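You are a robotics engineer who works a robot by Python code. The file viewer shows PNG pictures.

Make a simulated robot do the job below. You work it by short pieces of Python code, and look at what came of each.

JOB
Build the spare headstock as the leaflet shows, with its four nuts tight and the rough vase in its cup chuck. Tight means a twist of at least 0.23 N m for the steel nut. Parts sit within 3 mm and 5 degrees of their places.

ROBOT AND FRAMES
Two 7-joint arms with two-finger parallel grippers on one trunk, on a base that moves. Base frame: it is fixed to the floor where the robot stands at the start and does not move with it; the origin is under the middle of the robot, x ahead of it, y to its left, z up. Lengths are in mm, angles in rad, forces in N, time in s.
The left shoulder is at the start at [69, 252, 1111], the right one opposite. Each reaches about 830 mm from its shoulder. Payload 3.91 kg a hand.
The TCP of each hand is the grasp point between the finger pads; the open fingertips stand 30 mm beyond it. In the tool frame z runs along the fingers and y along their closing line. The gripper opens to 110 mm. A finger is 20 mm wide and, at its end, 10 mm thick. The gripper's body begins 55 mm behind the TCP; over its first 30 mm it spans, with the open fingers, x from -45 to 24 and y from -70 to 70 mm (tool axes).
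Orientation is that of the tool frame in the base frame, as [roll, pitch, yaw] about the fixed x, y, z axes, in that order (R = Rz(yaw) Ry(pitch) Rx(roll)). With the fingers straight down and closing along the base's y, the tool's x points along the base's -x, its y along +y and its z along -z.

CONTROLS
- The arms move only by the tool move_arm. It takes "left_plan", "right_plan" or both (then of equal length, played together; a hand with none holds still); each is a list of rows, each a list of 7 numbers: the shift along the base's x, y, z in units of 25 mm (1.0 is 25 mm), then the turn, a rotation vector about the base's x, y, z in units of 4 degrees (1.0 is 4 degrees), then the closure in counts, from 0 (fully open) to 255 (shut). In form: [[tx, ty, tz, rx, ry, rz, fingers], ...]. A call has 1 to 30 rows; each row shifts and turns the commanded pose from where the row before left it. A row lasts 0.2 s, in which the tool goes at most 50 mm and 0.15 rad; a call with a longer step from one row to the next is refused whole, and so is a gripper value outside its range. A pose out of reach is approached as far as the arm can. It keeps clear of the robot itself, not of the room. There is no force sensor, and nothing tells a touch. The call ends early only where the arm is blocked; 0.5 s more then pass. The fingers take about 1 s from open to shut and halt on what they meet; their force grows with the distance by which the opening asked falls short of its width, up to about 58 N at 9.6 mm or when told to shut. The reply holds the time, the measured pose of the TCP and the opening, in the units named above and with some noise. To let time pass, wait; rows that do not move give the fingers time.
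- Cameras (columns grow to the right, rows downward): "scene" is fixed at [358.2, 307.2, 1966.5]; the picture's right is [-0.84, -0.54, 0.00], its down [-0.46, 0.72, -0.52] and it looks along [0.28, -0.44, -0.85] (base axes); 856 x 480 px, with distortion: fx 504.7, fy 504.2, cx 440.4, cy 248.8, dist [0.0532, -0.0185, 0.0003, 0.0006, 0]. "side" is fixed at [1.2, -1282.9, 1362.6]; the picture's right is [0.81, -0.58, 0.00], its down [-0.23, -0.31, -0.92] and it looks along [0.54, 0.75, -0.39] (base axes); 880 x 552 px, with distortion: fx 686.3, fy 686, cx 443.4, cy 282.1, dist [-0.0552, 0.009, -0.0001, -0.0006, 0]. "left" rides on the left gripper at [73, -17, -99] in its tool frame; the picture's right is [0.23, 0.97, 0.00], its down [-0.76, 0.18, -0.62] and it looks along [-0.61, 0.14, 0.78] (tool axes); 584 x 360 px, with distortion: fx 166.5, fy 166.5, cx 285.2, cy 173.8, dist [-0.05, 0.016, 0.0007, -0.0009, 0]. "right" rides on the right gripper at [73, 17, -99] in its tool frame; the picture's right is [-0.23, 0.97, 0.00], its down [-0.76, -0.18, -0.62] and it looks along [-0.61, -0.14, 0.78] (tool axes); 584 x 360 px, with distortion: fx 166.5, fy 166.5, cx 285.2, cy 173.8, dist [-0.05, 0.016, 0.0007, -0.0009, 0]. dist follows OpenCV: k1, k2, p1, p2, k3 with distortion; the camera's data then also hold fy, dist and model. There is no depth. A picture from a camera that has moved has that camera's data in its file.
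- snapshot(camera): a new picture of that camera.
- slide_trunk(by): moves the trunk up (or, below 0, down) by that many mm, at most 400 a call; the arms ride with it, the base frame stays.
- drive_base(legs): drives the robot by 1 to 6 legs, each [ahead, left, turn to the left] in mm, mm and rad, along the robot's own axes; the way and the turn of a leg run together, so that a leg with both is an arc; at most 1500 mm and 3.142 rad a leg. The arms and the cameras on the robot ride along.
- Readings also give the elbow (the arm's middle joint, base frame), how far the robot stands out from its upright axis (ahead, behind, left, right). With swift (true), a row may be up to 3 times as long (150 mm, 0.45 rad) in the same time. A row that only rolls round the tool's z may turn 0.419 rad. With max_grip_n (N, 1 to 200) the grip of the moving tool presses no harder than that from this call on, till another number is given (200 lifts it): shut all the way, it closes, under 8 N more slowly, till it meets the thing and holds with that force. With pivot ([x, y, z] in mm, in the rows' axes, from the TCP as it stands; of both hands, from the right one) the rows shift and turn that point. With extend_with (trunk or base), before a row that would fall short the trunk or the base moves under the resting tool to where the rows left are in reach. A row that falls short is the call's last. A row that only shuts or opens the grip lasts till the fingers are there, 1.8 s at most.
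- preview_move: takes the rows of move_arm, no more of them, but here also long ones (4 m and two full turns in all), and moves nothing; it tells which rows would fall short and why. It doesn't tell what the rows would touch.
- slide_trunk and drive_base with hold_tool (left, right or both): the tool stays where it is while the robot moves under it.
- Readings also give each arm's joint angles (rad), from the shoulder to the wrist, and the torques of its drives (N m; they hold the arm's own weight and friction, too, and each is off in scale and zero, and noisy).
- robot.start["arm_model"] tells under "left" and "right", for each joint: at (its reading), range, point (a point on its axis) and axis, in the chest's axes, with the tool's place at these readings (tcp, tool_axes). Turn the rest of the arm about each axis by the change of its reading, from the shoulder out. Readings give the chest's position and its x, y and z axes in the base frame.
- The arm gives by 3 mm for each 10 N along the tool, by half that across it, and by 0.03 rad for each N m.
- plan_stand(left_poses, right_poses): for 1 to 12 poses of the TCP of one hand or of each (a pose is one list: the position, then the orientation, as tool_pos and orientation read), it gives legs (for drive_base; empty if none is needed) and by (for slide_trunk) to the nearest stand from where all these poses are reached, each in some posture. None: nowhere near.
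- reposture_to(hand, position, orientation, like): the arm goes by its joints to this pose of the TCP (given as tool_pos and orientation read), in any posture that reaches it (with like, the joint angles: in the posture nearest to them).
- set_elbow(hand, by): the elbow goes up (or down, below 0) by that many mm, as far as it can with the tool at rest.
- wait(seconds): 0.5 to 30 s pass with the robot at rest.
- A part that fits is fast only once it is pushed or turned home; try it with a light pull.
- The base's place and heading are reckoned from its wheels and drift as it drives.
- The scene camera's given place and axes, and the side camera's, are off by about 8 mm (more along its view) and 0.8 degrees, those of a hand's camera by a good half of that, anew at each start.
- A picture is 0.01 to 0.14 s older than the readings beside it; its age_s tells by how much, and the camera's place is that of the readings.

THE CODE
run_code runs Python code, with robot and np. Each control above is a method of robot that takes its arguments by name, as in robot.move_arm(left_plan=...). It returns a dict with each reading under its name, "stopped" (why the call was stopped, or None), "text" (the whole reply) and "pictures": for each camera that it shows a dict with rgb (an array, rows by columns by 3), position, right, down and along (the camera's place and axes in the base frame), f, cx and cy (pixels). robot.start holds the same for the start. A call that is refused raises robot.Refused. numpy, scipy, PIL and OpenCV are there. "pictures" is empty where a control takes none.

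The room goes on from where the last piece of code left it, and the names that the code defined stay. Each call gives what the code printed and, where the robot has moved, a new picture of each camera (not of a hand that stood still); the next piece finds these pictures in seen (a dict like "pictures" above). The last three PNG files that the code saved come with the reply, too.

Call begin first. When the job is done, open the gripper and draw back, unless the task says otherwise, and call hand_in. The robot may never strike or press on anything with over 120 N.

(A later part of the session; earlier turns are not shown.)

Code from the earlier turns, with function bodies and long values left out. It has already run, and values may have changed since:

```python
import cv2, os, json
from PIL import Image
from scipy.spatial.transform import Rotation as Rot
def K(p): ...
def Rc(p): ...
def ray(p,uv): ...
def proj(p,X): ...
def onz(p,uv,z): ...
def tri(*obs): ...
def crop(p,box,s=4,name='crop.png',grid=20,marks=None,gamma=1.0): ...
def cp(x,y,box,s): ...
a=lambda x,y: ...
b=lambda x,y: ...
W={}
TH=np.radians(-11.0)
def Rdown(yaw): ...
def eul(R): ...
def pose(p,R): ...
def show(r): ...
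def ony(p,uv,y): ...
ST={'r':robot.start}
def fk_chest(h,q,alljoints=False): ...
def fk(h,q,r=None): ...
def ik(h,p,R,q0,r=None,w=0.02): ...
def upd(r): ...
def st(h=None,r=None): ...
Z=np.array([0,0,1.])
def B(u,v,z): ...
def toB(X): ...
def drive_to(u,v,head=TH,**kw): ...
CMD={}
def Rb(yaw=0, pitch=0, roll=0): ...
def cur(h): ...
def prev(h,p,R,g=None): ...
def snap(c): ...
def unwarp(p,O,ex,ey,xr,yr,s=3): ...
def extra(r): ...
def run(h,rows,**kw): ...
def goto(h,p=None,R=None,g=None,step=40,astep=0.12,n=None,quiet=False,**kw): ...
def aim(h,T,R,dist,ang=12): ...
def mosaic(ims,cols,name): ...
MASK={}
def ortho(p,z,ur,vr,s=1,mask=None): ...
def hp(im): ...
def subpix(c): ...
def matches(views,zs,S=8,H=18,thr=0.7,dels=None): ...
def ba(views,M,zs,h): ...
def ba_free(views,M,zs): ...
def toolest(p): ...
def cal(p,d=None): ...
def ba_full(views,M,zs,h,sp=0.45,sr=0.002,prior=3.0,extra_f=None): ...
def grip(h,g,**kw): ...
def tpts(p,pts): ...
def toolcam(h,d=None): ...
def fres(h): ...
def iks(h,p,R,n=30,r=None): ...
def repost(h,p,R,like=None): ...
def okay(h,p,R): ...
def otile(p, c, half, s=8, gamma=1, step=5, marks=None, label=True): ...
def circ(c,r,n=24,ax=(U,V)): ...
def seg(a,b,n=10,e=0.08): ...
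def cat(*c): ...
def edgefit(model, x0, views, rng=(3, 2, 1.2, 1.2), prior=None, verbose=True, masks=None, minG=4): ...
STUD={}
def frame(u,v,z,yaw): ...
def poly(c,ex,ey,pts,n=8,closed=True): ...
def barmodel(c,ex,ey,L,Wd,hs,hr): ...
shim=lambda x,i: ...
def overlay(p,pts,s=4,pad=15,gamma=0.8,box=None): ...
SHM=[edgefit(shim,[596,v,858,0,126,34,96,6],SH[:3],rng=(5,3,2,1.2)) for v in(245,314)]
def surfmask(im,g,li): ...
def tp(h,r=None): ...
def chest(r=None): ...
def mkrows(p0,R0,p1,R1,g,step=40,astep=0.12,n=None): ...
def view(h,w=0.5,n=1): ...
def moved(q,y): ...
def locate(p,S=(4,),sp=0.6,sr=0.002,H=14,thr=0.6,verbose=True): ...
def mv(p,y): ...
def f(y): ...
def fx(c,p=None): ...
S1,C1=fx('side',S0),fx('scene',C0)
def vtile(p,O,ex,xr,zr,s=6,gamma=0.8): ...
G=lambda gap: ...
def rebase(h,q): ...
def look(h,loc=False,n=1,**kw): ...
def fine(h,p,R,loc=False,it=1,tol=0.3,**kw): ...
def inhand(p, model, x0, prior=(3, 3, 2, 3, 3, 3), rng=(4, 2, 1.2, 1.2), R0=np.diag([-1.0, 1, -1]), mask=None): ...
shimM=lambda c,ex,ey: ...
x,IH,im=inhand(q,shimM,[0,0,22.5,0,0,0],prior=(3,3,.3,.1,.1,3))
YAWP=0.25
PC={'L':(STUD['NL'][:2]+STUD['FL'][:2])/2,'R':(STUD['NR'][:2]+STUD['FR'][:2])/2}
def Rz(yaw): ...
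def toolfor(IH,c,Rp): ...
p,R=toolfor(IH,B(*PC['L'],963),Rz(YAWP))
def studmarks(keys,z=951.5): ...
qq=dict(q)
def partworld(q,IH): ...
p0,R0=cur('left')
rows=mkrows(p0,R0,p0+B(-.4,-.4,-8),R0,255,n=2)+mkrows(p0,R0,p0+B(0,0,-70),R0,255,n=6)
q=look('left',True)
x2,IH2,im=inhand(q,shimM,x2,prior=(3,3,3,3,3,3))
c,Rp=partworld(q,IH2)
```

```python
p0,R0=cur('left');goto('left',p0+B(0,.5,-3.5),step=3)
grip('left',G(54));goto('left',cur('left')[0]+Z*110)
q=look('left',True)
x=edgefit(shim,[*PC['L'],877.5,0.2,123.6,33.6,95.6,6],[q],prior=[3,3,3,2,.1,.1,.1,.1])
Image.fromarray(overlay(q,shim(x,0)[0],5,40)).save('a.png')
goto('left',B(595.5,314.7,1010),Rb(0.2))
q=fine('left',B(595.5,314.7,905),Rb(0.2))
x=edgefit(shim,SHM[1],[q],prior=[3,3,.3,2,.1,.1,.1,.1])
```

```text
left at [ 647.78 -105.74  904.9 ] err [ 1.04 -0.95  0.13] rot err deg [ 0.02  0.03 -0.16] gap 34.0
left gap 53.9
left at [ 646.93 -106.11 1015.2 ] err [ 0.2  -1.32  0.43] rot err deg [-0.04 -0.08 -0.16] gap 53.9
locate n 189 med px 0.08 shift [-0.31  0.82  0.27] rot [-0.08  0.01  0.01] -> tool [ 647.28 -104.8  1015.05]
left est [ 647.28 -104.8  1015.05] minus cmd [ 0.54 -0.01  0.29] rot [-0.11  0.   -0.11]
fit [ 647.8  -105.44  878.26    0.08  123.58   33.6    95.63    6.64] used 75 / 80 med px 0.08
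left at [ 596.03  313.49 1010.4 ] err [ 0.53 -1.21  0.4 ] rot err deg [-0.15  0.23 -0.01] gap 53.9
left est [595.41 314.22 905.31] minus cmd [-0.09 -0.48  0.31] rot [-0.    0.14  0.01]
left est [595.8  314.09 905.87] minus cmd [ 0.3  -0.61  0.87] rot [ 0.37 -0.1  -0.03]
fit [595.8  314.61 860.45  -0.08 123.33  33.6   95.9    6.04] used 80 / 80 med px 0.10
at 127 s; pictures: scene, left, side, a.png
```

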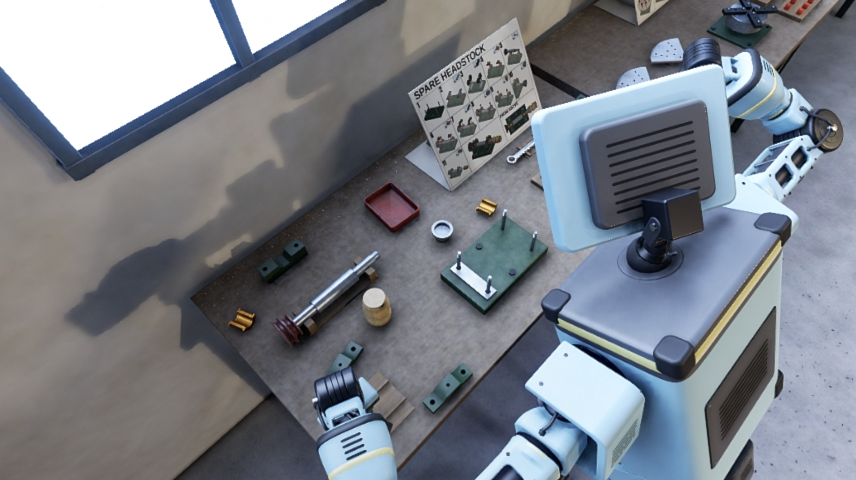

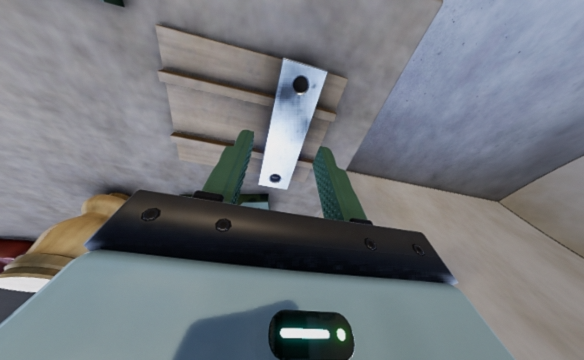

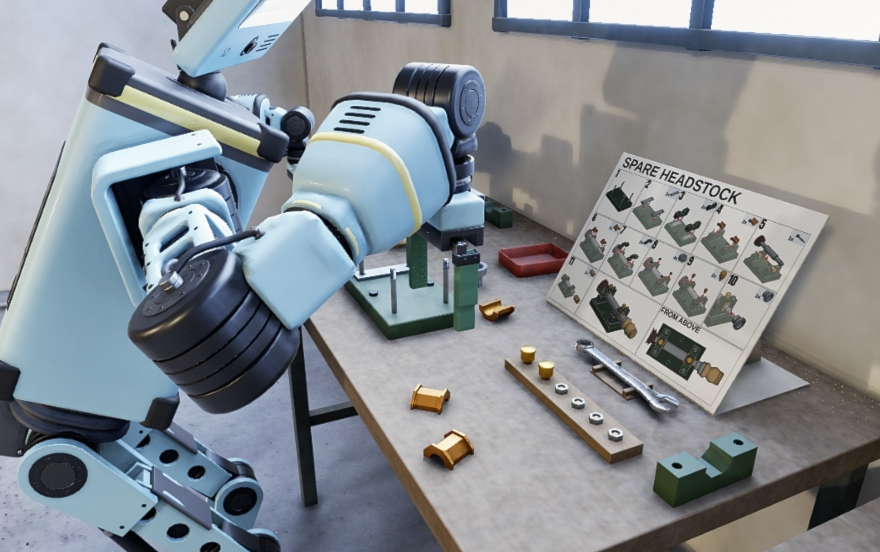

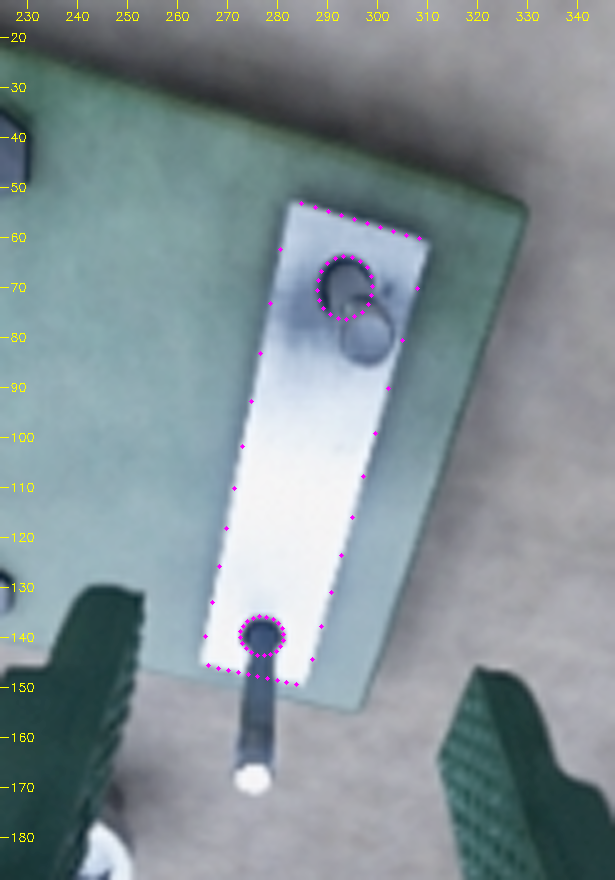

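```python
goto('left',B(595.3,315,876.5),Rb(0),step=12)
grip('left',255)
goto('left',B(595.5,315,930),step=15)
q=look('left');x,IH,im=inhand(q,shimM,[0,0,17,0,0,0],prior=(3,3,3,.3,1,3))
goto('left',B(595.5,315,1030),step=25)
p,R=toolfor(IH,B(*PC['R'],968),Rz(YAWP))
goto('left',p+Z*40,R,step=30)
q=look('left',True);rebase('left',q);x,IH,im=inhand(q,shimM,x,prior=(3,3,3,.3,1,3),rng=(5,3,2,1.2))
p,R=toolfor((IH[0],np.diag([-1.,1,-1])),B(*PC['R'],965),Rz(YAWP))
q=fine('left',p,R,loc=True,it=1)
x,IH,im=inhand(q,shimM,x,prior=(3,3,3,.3,1,3))
c,Rp=partworld(q,IH);print('holes',toB(c+Rp[:,0]*47.8),toB(c-Rp[:,0]*47.8),STUD['FR'],STUD['NR'])
crop(q,(230,40,360,215),6,'a.png',grid=10,marks=proj(q,studmarks(['NR','FR'])))
```

```text
left at [596.82 314.15 877.5 ] err [ 1.52 -0.85  1.  ] rot err deg [ 0.38 -0.11  0.19] gap 53.9
left gap 33.8
left at [596.98 313.37 928.7 ] err [ 1.48 -1.63 -1.3 ] rot err deg [ 0.32 -0.23  0.25] gap 33.8
left est [595.73 314.45 929.77] minus cmd [ 0.23 -0.55 -0.23] rot [ 0.3  -0.11  0.22]
fit [-0.15  0.12 17.87 -0.07 -0.71  0.31] used 75 / 80 med px 0.19
left at [ 595.3   315.69 1030.1 ] err [-0.2   0.69  0.1 ] rot err deg [ 0.32 -0.11  0.25] gap 33.8
left at [ 648.9  -274.53 1027.2 ] err [ 0.88 -0.17  1.33] rot err deg [-0.02 -0.37 -0.19] gap 33.8
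locate n 120 med px 0.12 shift [-0.35  0.93 -0.44] rot [-0.11  0.01 -0.08] -> tool [ 648.3  -273.15 1026.05]
left est [ 648.3  -273.15 1026.05] minus cmd [0.27 1.21 0.17] rot [-0.09 -0.29 -0.28]
fit [-0.42  0.19 18.79 -0.17 -1.49  0.34] used 71 / 80 med px 0.14
locate n 113 med px 0.11 shift [ 0.34  0.85 -0.57] rot [-0.08  0.07 -0.01] -> tool [ 649.58 -274.55  984.2 ]
left est [ 649.58 -274.55  984.2 ] minus cmd [ 2.06 -0.1   0.41] rot [-0.15  0.49  0.03]
locate n 112 med px 0.12 shift [ 0.22  1.01 -0.03] rot [-0.09  0.03 -0.06] -> tool [ 647.25 -273.85  983.48]
left est [ 647.25 -273.85  983.48] minus cmd [-0.28  0.61 -0.3 ] rot [0.17 0.14 0.02]
fit [-0.44  0.36 22.11 -0.17 -9.3   0.81] used 64 / 80 med px 0.31
holes [ 694.82 -273.9   968.98] [ 600.44 -272.93  953.77] [ 695.64 -273.84  952.14    3.99] [ 600.25 -274.68  951.05    3.9 ]
at 139 s; pictures: scene, left, side, a.png
```

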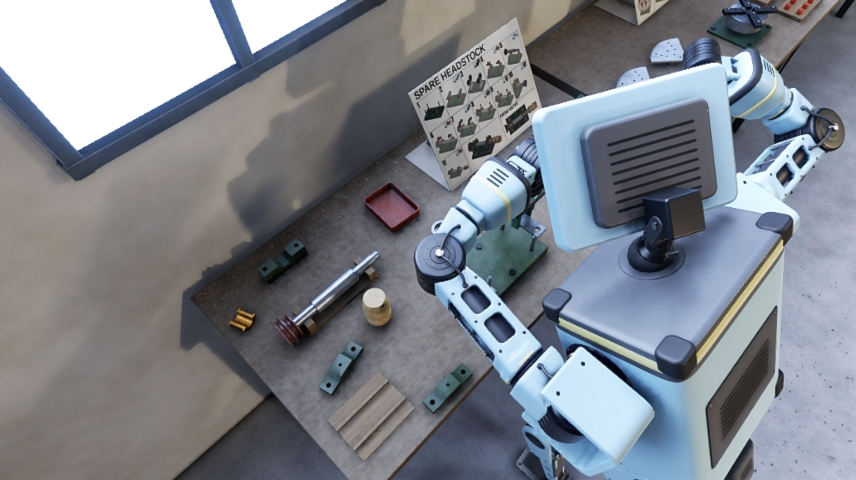

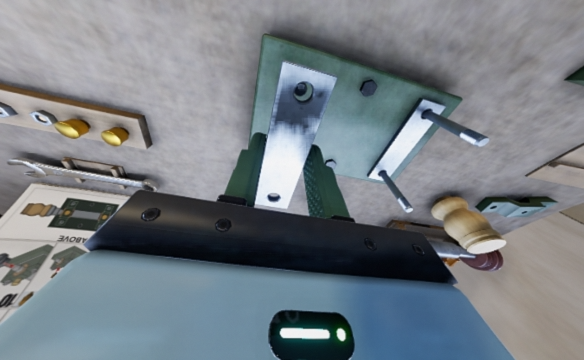

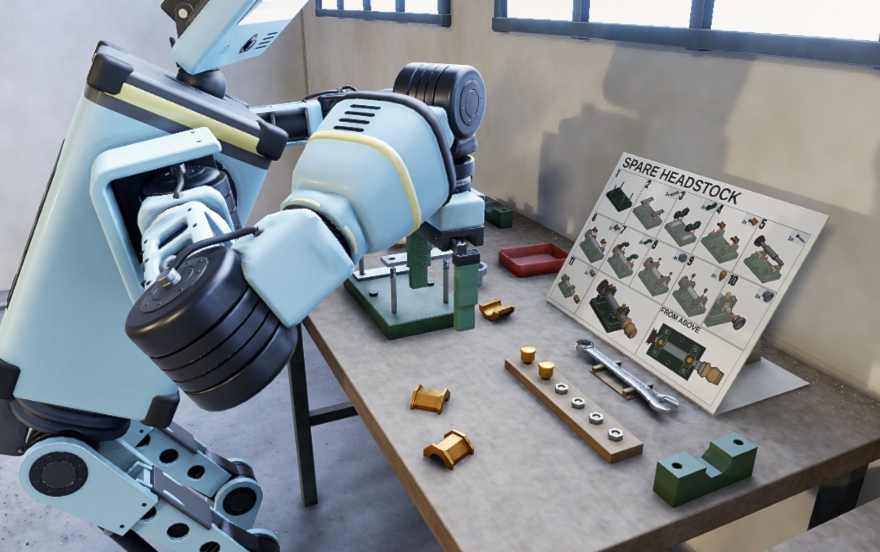

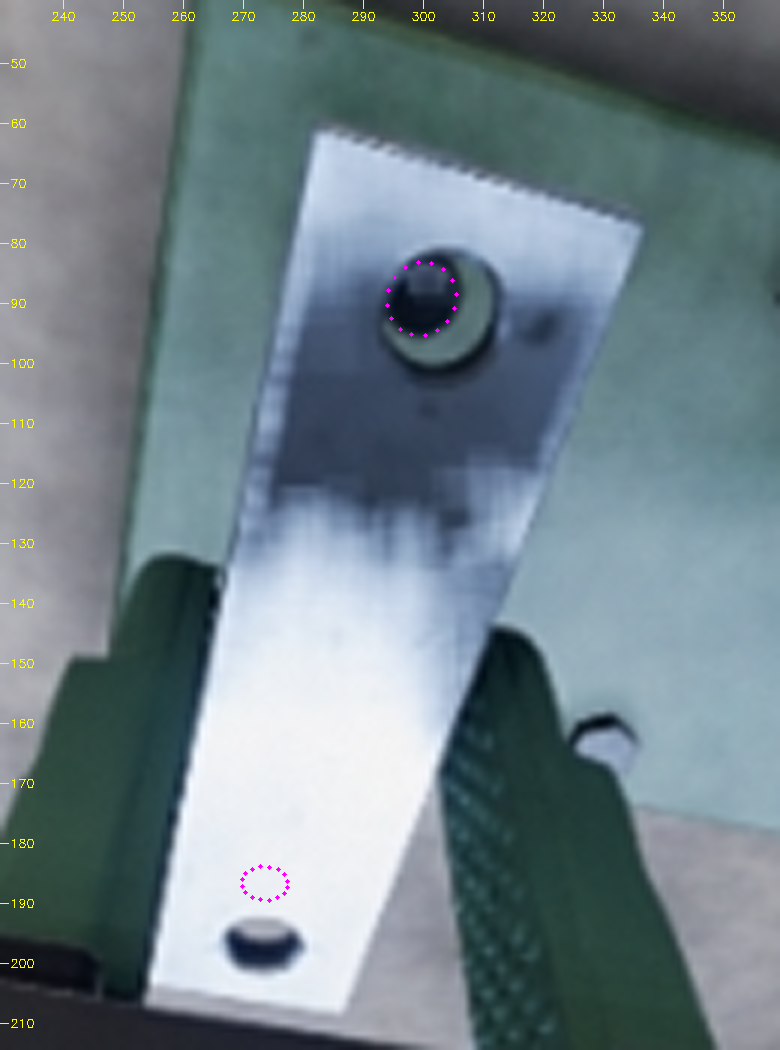

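```python
_,_,im0=inhand(q,shimM,x,prior=(3,3,3,.3,1,3),rng=())  if False else (0,0,None)
x,IH,im=inhand(q,shimM,[0,0.2,19,0,0,0.3],prior=(3,3,3,.3,1,3),rng=(2,1.5,1.2),mask=(np.arange(360)[:,None]<204)*np.ones((1,584),np.uint8))
Image.fromarray(im).save('a.png')
c,Rp=partworld(q,IH);print('holes',toB(c+Rp[:,0]*47.8),toB(c-Rp[:,0]*47.8),STUD['FR'],STUD['NR'])
```

```text
fit [-0.45  0.09 18.47 -0.12 -1.23  0.17] used 64 / 80 med px 0.18
holes [ 695.44 -273.62  965.92] [ 599.86 -273.77  964.11] [ 695.64 -273.84  952.14    3.99] [ 600.25 -274.68  951.05    3.9 ]
at 139 s; pictures: a.png
```

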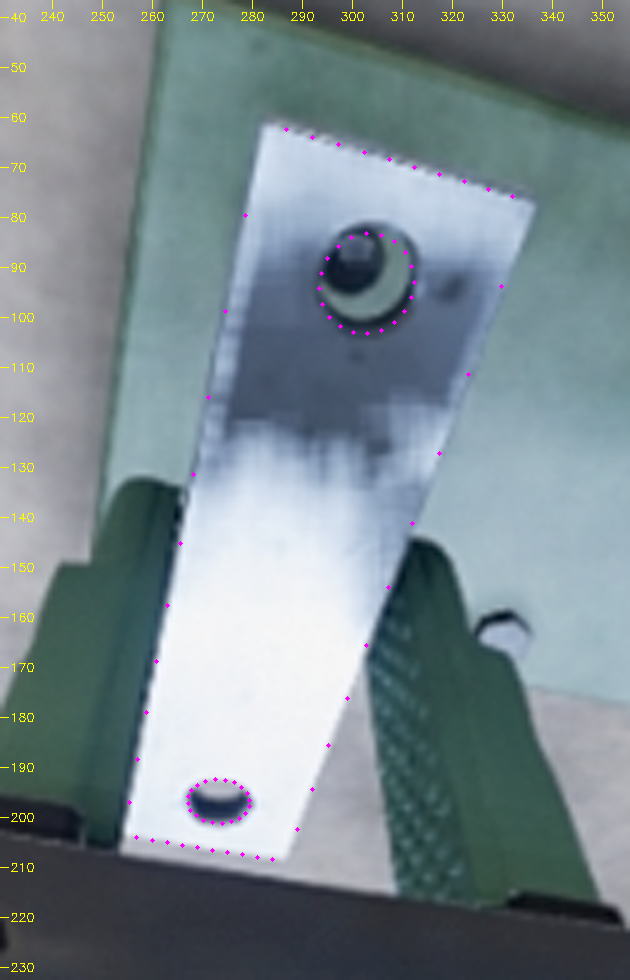

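```python
def push(h,d,n=1,g=None,**kw):
    p0,R0=cur(h);r=goto(h,p0+d,R0,g=g,n=n,quiet=True,**kw);pm,Rm=tp(h);e=toB(pm-(p0+d))
    print(' at',toB(pm),'lag',e,'rot',toB(np.degrees(Rot.from_matrix(Rm@R0.T).as_rotvec())),'gap',r[h+'_finger_gap'],'tau',r[h+'_joint torques']);return e
def descend(h,steps,lim=2.5):
    for s in steps:
        e=push(h,-Z*s,n=max(1,int(np.ceil(s/10))))
        if e[2]>lim or ST['r']['stopped']: print('LAG, stop');return False
    return True
rebase('left',q);p0,R0=cur('left')
goto('left',p0+B(.3,-.55,0),Rot.from_euler('z',0.3,degrees=True).as_matrix()@R0)
ok=descend('left',[6,4,5])
q=look('left',True);x,IH,im=inhand(q,shimM,x,prior=(3,3,3,.3,1,3),rng=(2,1.5,1.2),mask=(np.arange(360)[:,None]<204)*np.ones((1,584),np.uint8));Image.fromarray(im).save('a.png')
```

```text
left at [ 647.4  -277.26  982.8 ] err [-0.15 -2.87 -0.68] rot err deg [-0.02 -0.43  0.14] gap 33.8
 at [ 647.13 -276.4   978.1 ] lag [-0.42 -2.    0.62] rot [-0.02 -0.43  0.14] gap 33.8 tau [18.45, 1.98, 9.52, -0.01, 0.05, 0.18, 0.01]
 at [ 646.78 -275.65  974.4 ] lag [-0.76 -1.26  0.92] rot [ 0.1  -0.42  0.08] gap 33.8 tau [18.13, 1.54, 9.5, -0.02, 0.05, 0.27, 0.05]
 at [ 646.32 -276.45  968.4 ] lag [-1.22 -2.06 -0.08] rot [-0.02 -0.43  0.14] gap 33.8 tau [19.0, 1.64, 9.69, 0.07, 0.08, 0.22, 0.06]
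locate n 107 med px 0.17 shift [0.86 2.11 0.45] rot [-0.01 -0.01 -0.08] -> tool [ 647.52 -274.88  968.73]
left est [ 647.52 -274.88  968.73] minus cmd [-0.03 -0.49  0.24] rot [ 0.01 -0.46  0.08]
fit [-0.38 -0.04 17.62 -0.21 -0.42  0.06] used 64 / 80 med px 0.22
at 142 s; pictures: scene, left, side, a.png
```

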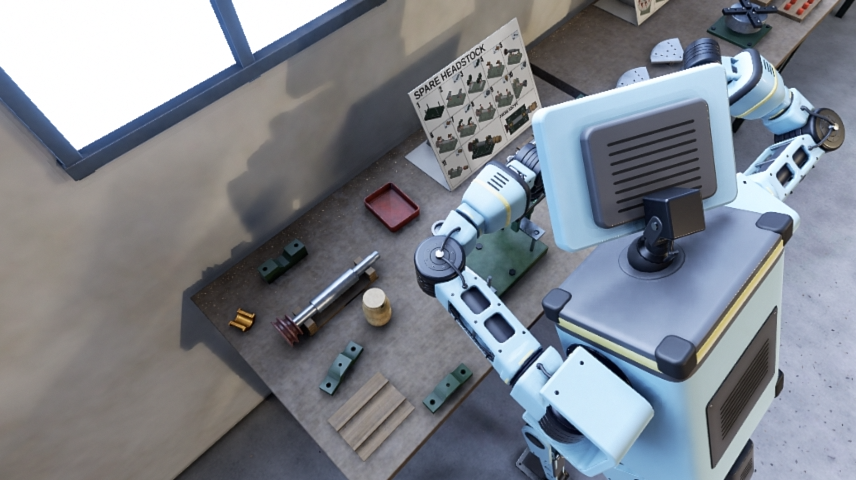

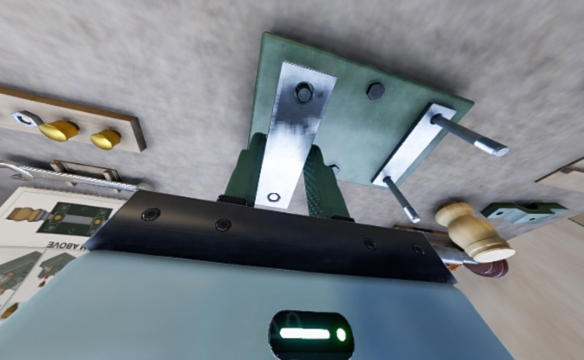

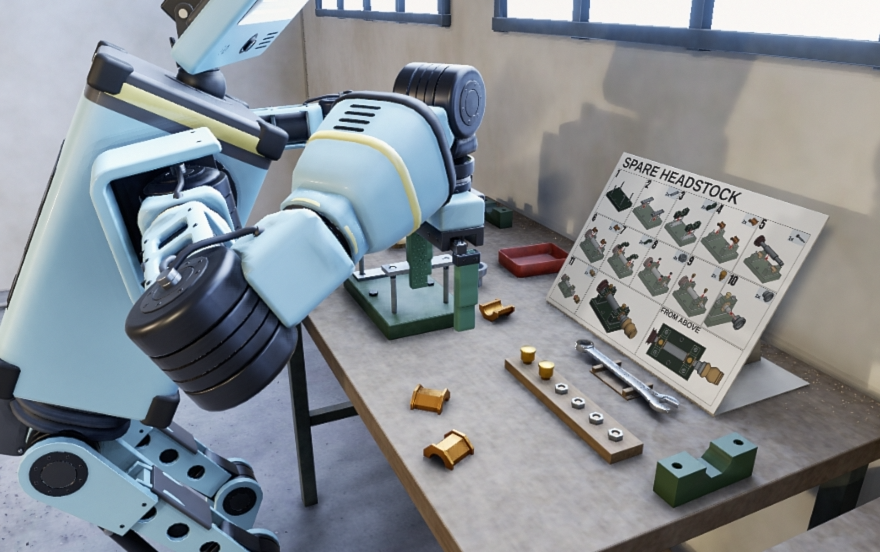

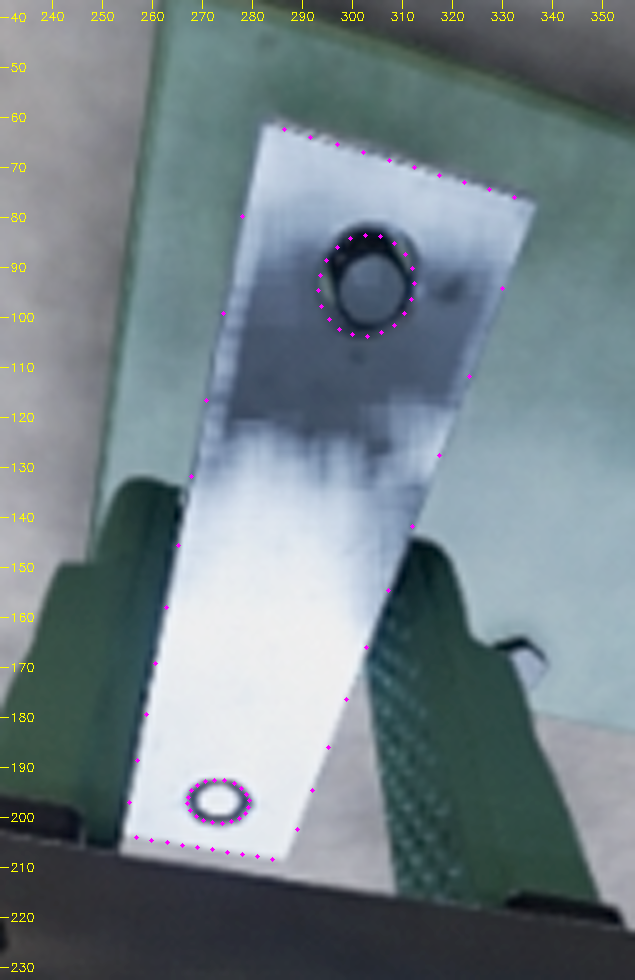

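```python
ok=descend('left',[20,25,15,6.8])
grip('left',G(54));goto('left',cur('left')[0]+Z*115)
q=look('left',True)
x=edgefit(shim,[*PC['R'],878,0.2,123.6,33.6,95.6,6.5],[q],prior=[3,3,3,2,.1,.1,.1,.1])
Image.fromarray(overlay(q,shim(x,0)[0],5,40)).save('a.png')
goto('left',B(600,100,1060),Rb(0),g=0)
c2=lambda x,y:cp(x,y,(490,80),6)
for n,u,v in [('blockR near',b(1147,582),c2(708,201)),('blockR far',b(1392,489),c2(548,113)),('nut1',b(686,266),c2(438,478)),('nut2',b(752,322),c2(489,430)),('nut3',b(824,381),c2(538,387)),('nut4',b(902,448),c2(586,342)),('oil1',b(552,118),c2(328,562)),('oil2',b(625,178),c2(393,502)),('shellA',b(160,290),c2(635,762)),('ring',b(778,93),c2(129,474))]:
    X,e=tri((S1,u),(C1,v));W[n]=X;print(n,toB(X),e)
print(toB(onz(S1,b(240,490),862)))
```

```text
at [ 647.41 -275.73  949.3 ] lag [-0.14 -1.34  0.82] rot [ 0.21 -0.54  0.03] gap 33.8 tau [17.48, -0.64, 9.42, 0.63, 0.45, 0.51, 0.02]
 at [ 647.29 -275.66  923.6 ] lag [-0.26 -1.26  0.12] rot [ 0.04 -0.48  0.2 ] gap 33.8 tau [18.44, 1.17, 9.75, 0.48, 0.11, 0.14, 0.04]
 at [ 647.41 -275.73  907.1 ] lag [-0.14 -1.34 -1.38] rot [ 0.1  -0.48  0.08] gap 33.8 tau [17.92, -0.87, 9.52, 0.54, 0.4, 0.52, 0.08]
 at [ 646.83 -276.46  902.1 ] lag [-0.71 -2.06  0.42] rot [ 0.1  -0.48  0.08] gap 33.8 tau [18.7, 0.16, 9.9, 0.68, 0.1, 0.22, 0.06]
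left gap 53.8
left at [ 644.74 -276.15 1016.2 ] err [-2.81 -1.76 -0.48] rot err deg [ 0.04 -0.43  0.08] gap 53.8
locate n 155 med px 0.12 shift [ 0.34  1.   -0.24] rot [-0.06 -0.07 -0.  ] -> tool [ 645.6  -275.06 1016.04]
left est [ 645.6  -275.06 1016.04] minus cmd [-1.94 -0.67 -0.64] rot [ 0.07 -0.5   0.05]
fit [ 647.43 -275.01  878.27    0.51  123.6    33.58   95.6     6.58] used 75 / 80 med px 0.10
left at [ 598.25   96.63 1061.1 ] err [-1.75 -3.37  1.1 ] rot err deg [-0.02 -0.46  0.08] gap 110.2
blockR near [ 732.87 -803.63  884.91] [0.3, 0.1]
blockR far [ 828.06 -801.13  884.81] [0.4, 0.2]
nut1 [ 728.29 -582.21  864.8 ] [0.4, 0.2]
nut2 [ 728.11 -622.55  865.87] [0.0, 0.0]
nut3 [ 728.12 -661.83  866.05] [0.4, 0.2]
nut4 [ 728.47 -702.17  866.02] [0.2, 0.1]
oil1 [ 727.87 -492.94  879.15] [0.1, 0.0]
oil2 [ 728.17 -542.66  879.46] [0.0, 0.0]
shellA [ 562.86 -510.74  858.55] [0.3, 0.2]
ring [ 837.38 -484.11  861.55] [0.5, 0.3]
[ 536.9  -630.41  862.  ]
at 150 s; pictures: scene, left, side, a.png
```

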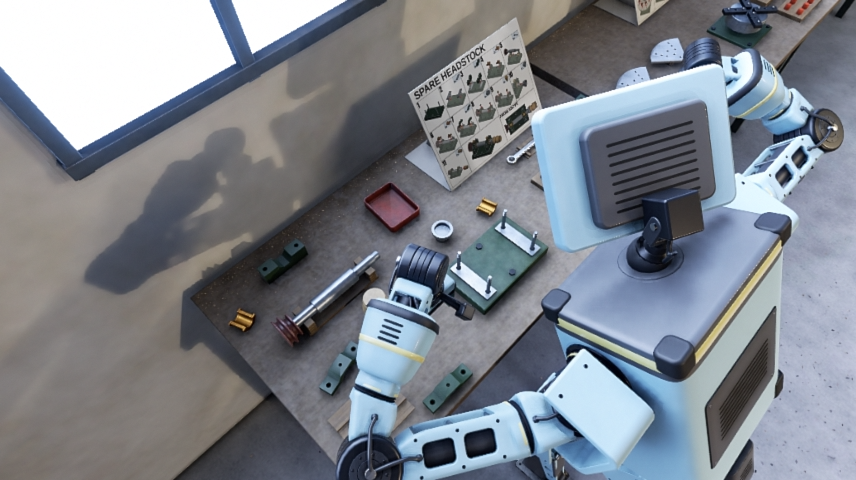

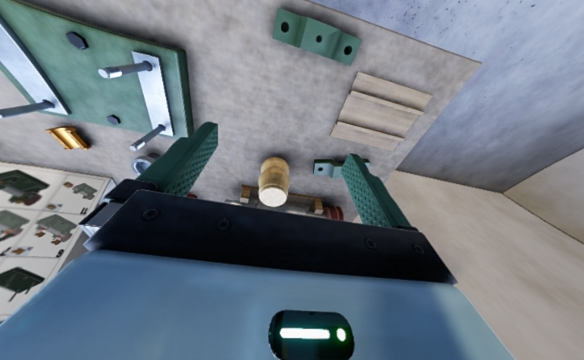

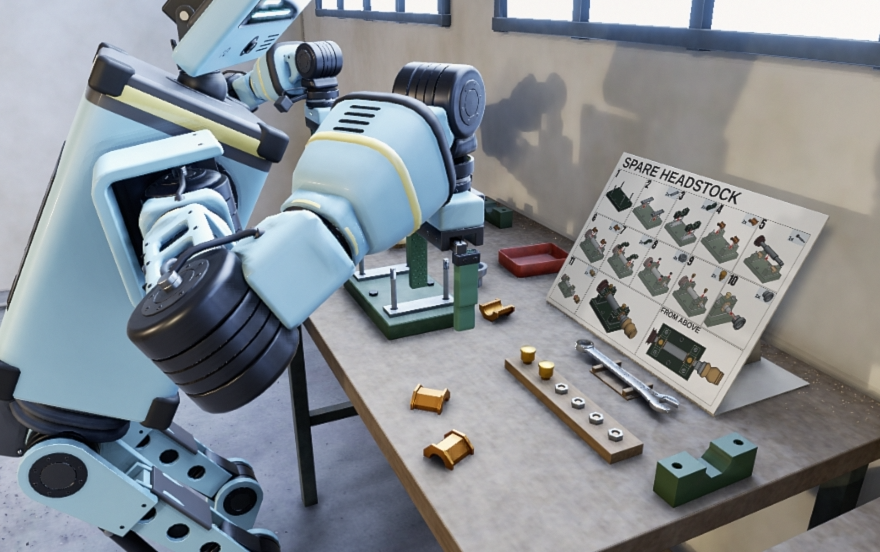

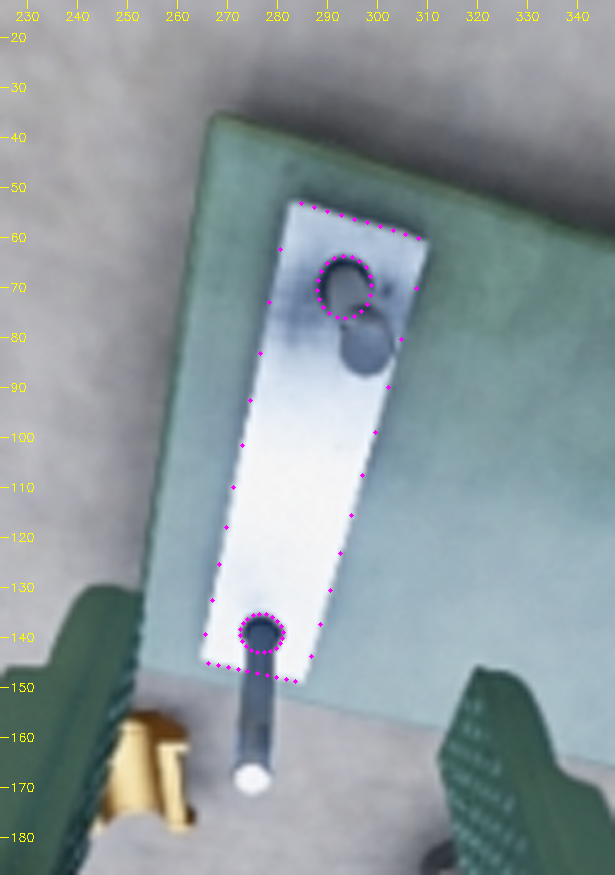

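```python
BV=[]
goto('right',B(680,-750,1040),Rb(0))
for p,R in [(B(770,-802,990),Rb(0)),(B(730,-790,960),Rb(0,15)),(B(740,-760,960),Rb(-40,0))]:
    if okay('right',p,R): goto('right',p,R);BV.append(view('right'))
def blockM(c,ex,ey,L=123.6,Wd=33.6,nw=24,hr=6):
    return cat(*[cat(poly(c,ex,ey,[(s*L/2,Wd/2),(s*L/2,-Wd/2),(s*nw,-Wd/2),(s*nw,Wd/2)],8),circ(c+ex*s*47.8,hr,20,(ex,ey))) for s in(-1,1)])
blk=lambda x,i:blockM(*frame(*x[:4]),*x[4:8])
xb=edgefit(blk,[780.5,-802.4,884.5,1.5,123.6,33.6,24,6],BV,rng=(4,3,2,1.2))
mosaic([overlay(p,blk(xb,0)[0],5,25) for p in BV]+[overlay(S1,blk(xb,0)[0],5,25)],4,'a.png');st('right')
```

```text
right at [ 678.16 -749.98 1041.2 ] err [-1.84  0.02  1.2 ] rot err deg [-0.09  0.12 -0.55] gap 109.9
not reachable: right hand would fall short: row 1, 2 (row 1: joint 7 at its end (1 is at the shoulder); short by 57.0 mm and 0.0 rad; another posture of the arm reaches the last pose; with extend_with the robot looks for a place from which the rows are in reach)
not reachable: right hand would fall short: row 1, 2 (row 1: joint 7 at its end (1 is at the shoulder); short by 50.0 mm and 0.122 rad; another posture of the arm reaches the last pose; with extend_with the robot looks for a place from which the rows are in reach)
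right at [ 740.04 -760.16  960.1 ] err [ 0.04 -0.16  0.1 ] rot err deg [ 0.05  0.11 -0.37] gap 109.9
fit [ 782.95 -804.87  882.52    1.47  123.62   34.87   19.8     4.73] used 96 / 104 med px 0.07
right pos [581.1, -887.1, 960.5] ori [3.142, 0.0, 2.249] gap 109.9 
   q [1.925, 1.223, -1.267, 1.264, -1.669, 1.719, -2.412] tau [14.22, 2.21, 6.67, 1.88, -0.02, 0.16, -0.07] elb [287.2, -808.8, 1107.9]
   t 153.6 base [183.9, -221.9, -0.186] chest [235.7, -233.6, 1127.3] [0.8642, -0.1654, -0.4751] [-382.0, 132.0]
at 154 s; pictures: scene, right, side
```

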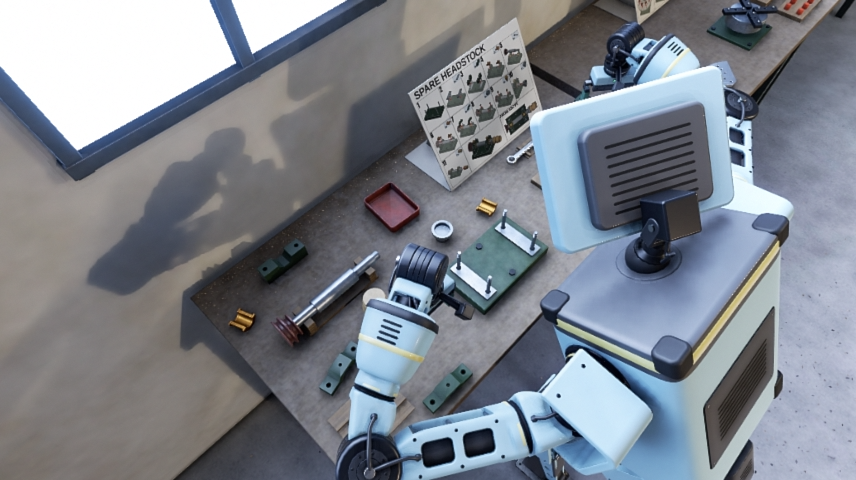

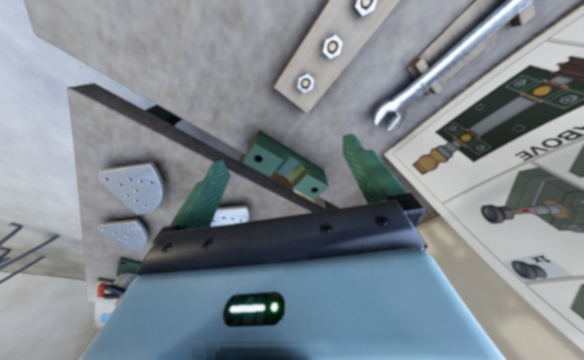

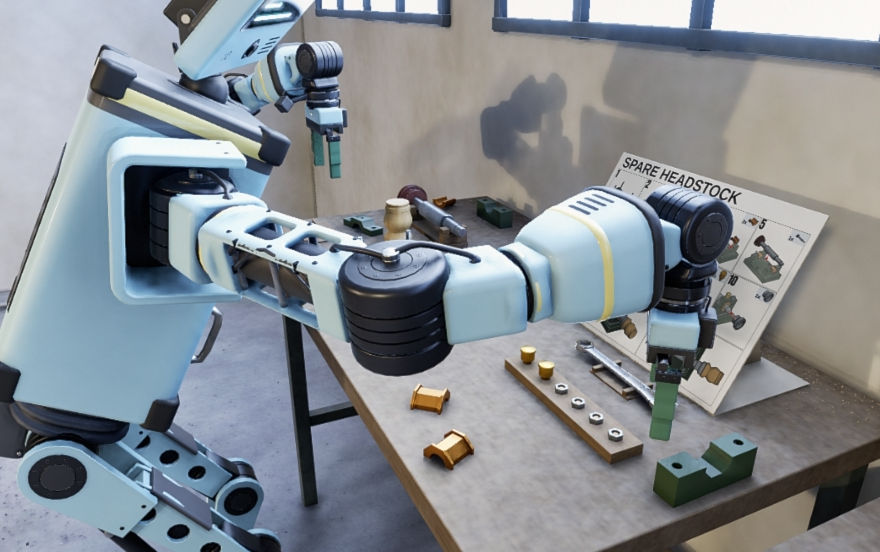

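```python
def turnto(h,p,yaws,**kw):
    p0=cur(h)[0]
    for i,yw in enumerate(yaws): r=goto(h,p0+(p-p0)*(i+1)/len(yaws),Rb(yw),quiet=i<len(yaws)-1,**kw)
    return r
goto('right',B(720,-790,990),Rb(-90));BV.append(view('right'))
goto('right',B(740,-802,980),Rb(-178.5));BV.append(view('right'))
if okay('right',B(780,-802,935),Rb(-178.5)): goto('right',B(780,-802,935),Rb(-178.5),g=G(60));BV.append(view('right'))
xb=edgefit(blk,[780.5,-802.4,884.5,1.5,123.6,33.6,22,5.5],BV,rng=(4,3,2,1.2))
mosaic([overlay(p,blk(xb,0)[0],4,20) for p in BV]+[overlay(S1,blk(xb,0)[0],4,20)],3,'blk.png');st('right')
```

```text
right at [ 718.94 -792.07  990.9 ] err [-1.06 -2.07  0.9 ] rot err deg [ 0.06 -0.09 -0.33] gap 109.9
right at [ 739.31 -801.46  980.1 ] err [-0.69  0.54  0.1 ] rot err deg [-0.03 -0.   -0.41] gap 109.9
right at [ 780.1  -802.19  935.2 ] err [ 0.1  -0.19  0.2 ] rot err deg [ 0.09  0.12 -0.18] gap 60.3
fit [ 782.29 -804.57  883.16    1.54  122.36   33.59   19.7     4.98] used 404 / 416 med px 0.26
right pos [612.5, -936.4, 935.3] ori [3.142, 0.0, -0.169] gap 60.3 
   q [1.96, 1.054, -1.269, 0.862, -1.745, 1.682, -0.229] tau [15.87, 1.46, 5.2, 1.87, -0.08, 0.05, -0.01] elb [337.2, -789.4, 1096.2]
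   t 160.9 base [183.9, -221.9, -0.186] chest [237.1, -233.5, 1118.8] [0.8587, -0.1644, -0.4853] [-375.0, 139.0]
at 161 s; pictures: scene, right, side, blk.png
```

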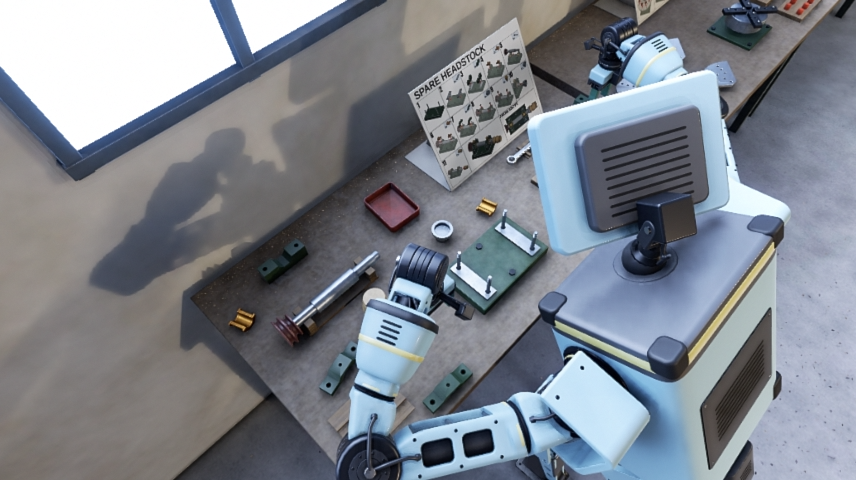

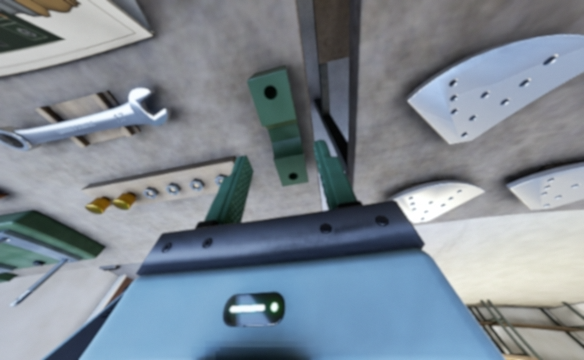

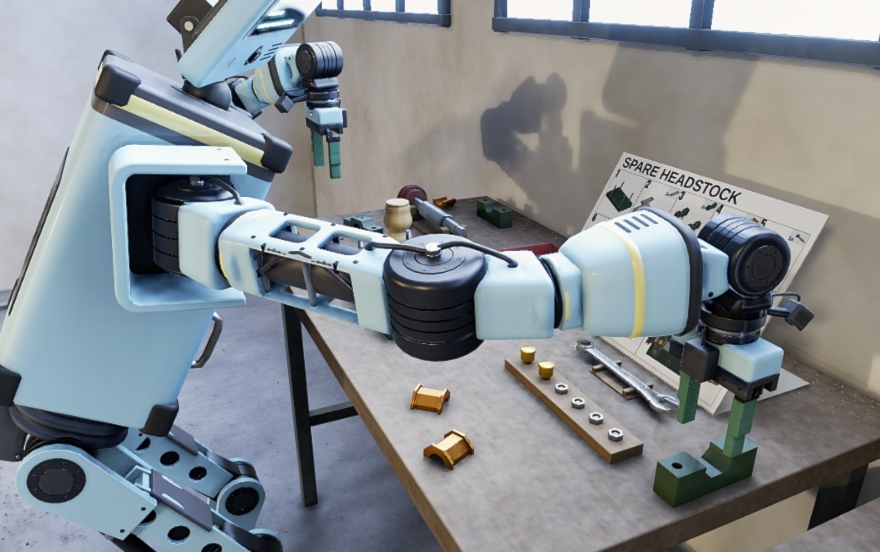

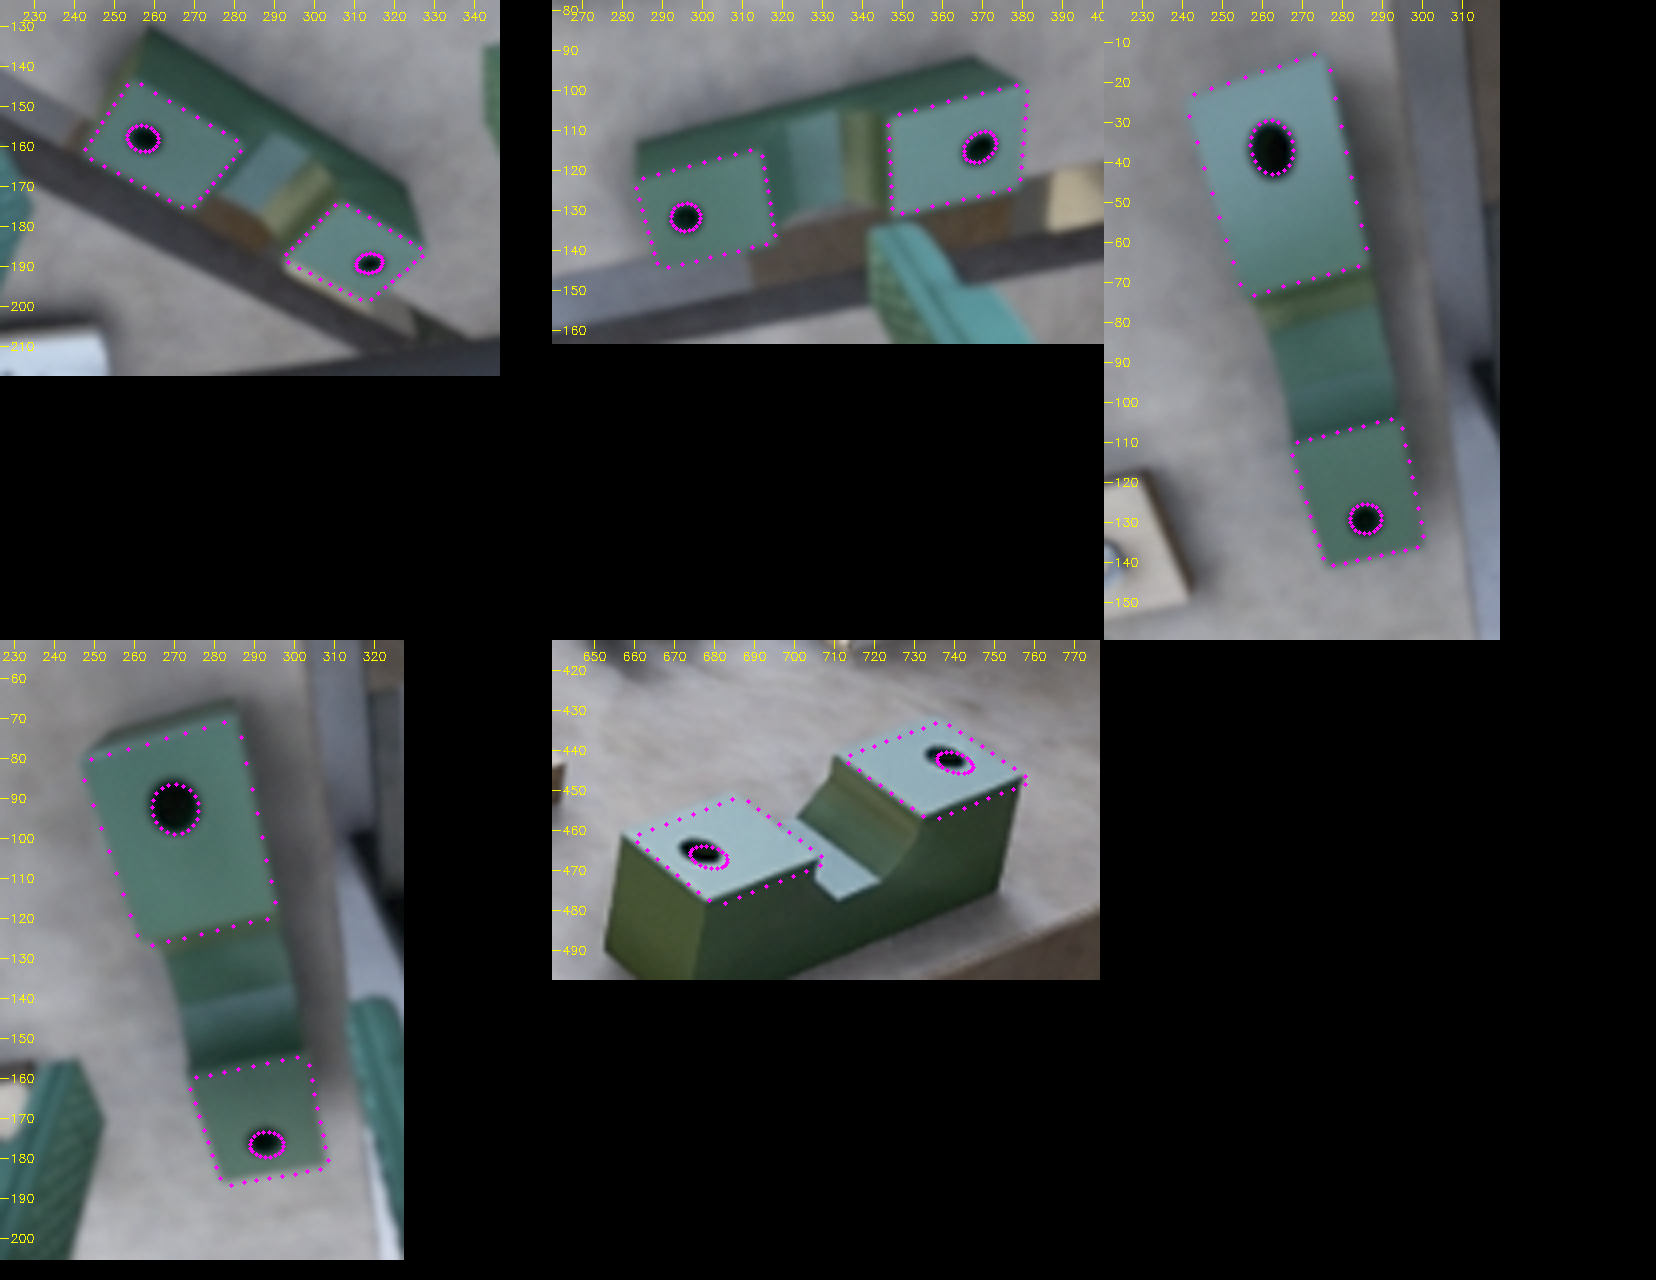

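```python
q=fine('right',B(782.3,-804.6,920),Rb(-178.5))
x=edgefit(blk,xb,[q],prior=[3,3,.3,2,.1,.1,.1,.1],masks=[MASK['right']]);rebase('right',q)
goto('right',B(x[0],x[1],875),Rb(-180+x[3]),step=15);st('right')
grip('right',255)
goto('right',cur('right')[0]+Z*40,step=8);st('right')
def fmask(h,gap,extra=2):
    # pixels not covered by gripper body or fingers
    m=np.ones((360,584),np.uint8);q=toolcam(h)
    body={'left':[(0,315),(75,245),(135,186),(270,200),(420,226),(465,285),(530,360),(0,360)],'right':[(70,360),(130,272),(158,227),(300,209),(400,196),(435,250),(530,360)]}[h]
    cv2.fillPoly(m,[np.array(body)],0);m0=m.copy()
    for s in(-1,1):
        P_=[[sx*10.5,s*(gap/2+y),z] for sx in(-1,1) for y,z in((0,31),(12,31),(18,8),(22,-50),(0,-50))]
        cv2.fillConvexPoly(m,cv2.convexHull(proj(q,P_).astype(np.int32)),0)
    return cv2.erode(m,np.ones((2*extra+1,)*2,np.uint8)),cv2.erode(m0,np.ones((2*extra+1,)*2,np.uint8))
BODY={h:fmask(h,110,1)[1] for h in('left','right')}
blockH=lambda c,ex,ey:blockM(c,ex,ey,123,33.6,19.8,5.2)
q=look('right');x,IH,im=inhand(q,blockH,[0,0,-8,0,0,0],prior=(3,3,3,.3,1,1),mask=BODY['right']);Image.fromarray(im).save('ih.png')
```

```text
right est [ 781.53 -804.67  921.27] minus cmd [-0.77 -0.07  1.27] rot [-0.06  0.04 -0.12]
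right est [ 782.87 -803.6   918.81] minus cmd [ 0.57  1.   -1.19] rot [-0.07  0.11 -0.2 ]
fit [ 783.3  -804.56  882.82    1.55  122.64   33.57   19.7     5.14] used 104 / 104 med px 0.17
right at [ 782.68 -806.07  873.5 ] err [-0.61 -1.5  -1.5 ] rot err deg [0.03 0.06 0.17] gap 60.3
right pos [614.5, -940.6, 873.5] ori [-3.141, 0.001, -0.162] gap 60.3 
   q [1.848, 1.019, -1.272, 0.792, -1.726, 1.56, -0.272] tau [15.96, 3.26, 5.14, 2.0, -0.01, 0.03, 0.0] elb [348.2, -785.1, 1074.9]
   t 164.1 base [183.9, -221.9, -0.186] chest [237.1, -233.6, 1118.9] [0.8587, -0.1644, -0.4854] [-375.0, 139.0]
right gap 33.5
right at [ 783.88 -806.45  914.2 ] err [ 0.58 -1.88 -0.8 ] rot err deg [0.15 0.06 0.17] gap 33.5
right pos [615.6, -941.2, 914.2] ori [-3.139, 0.001, -0.162] gap 33.5 
   q [1.923, 1.033, -1.264, 0.817, -1.747, 1.644, -0.264] tau [20.97, 3.37, 7.13, 3.12, -0.04, 0.18, -0.03] elb [343.6, -786.9, 1088.0]
   t 166.9 base [183.9, -221.9, -0.186] chest [237.7, -234.5, 1119.5] [0.8584, -0.164, -0.486] [-375.0, 139.0]
right est [ 783.58 -805.59  914.76] minus cmd [ 0.28 -1.03 -0.24] rot [0.13 0.06 0.17]
fit [-0.12  0.67 -8.38 -0.29  0.52  0.25] used 59 / 104 med px 0.20
at 167 s; pictures: scene, right, side, ih.png
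```

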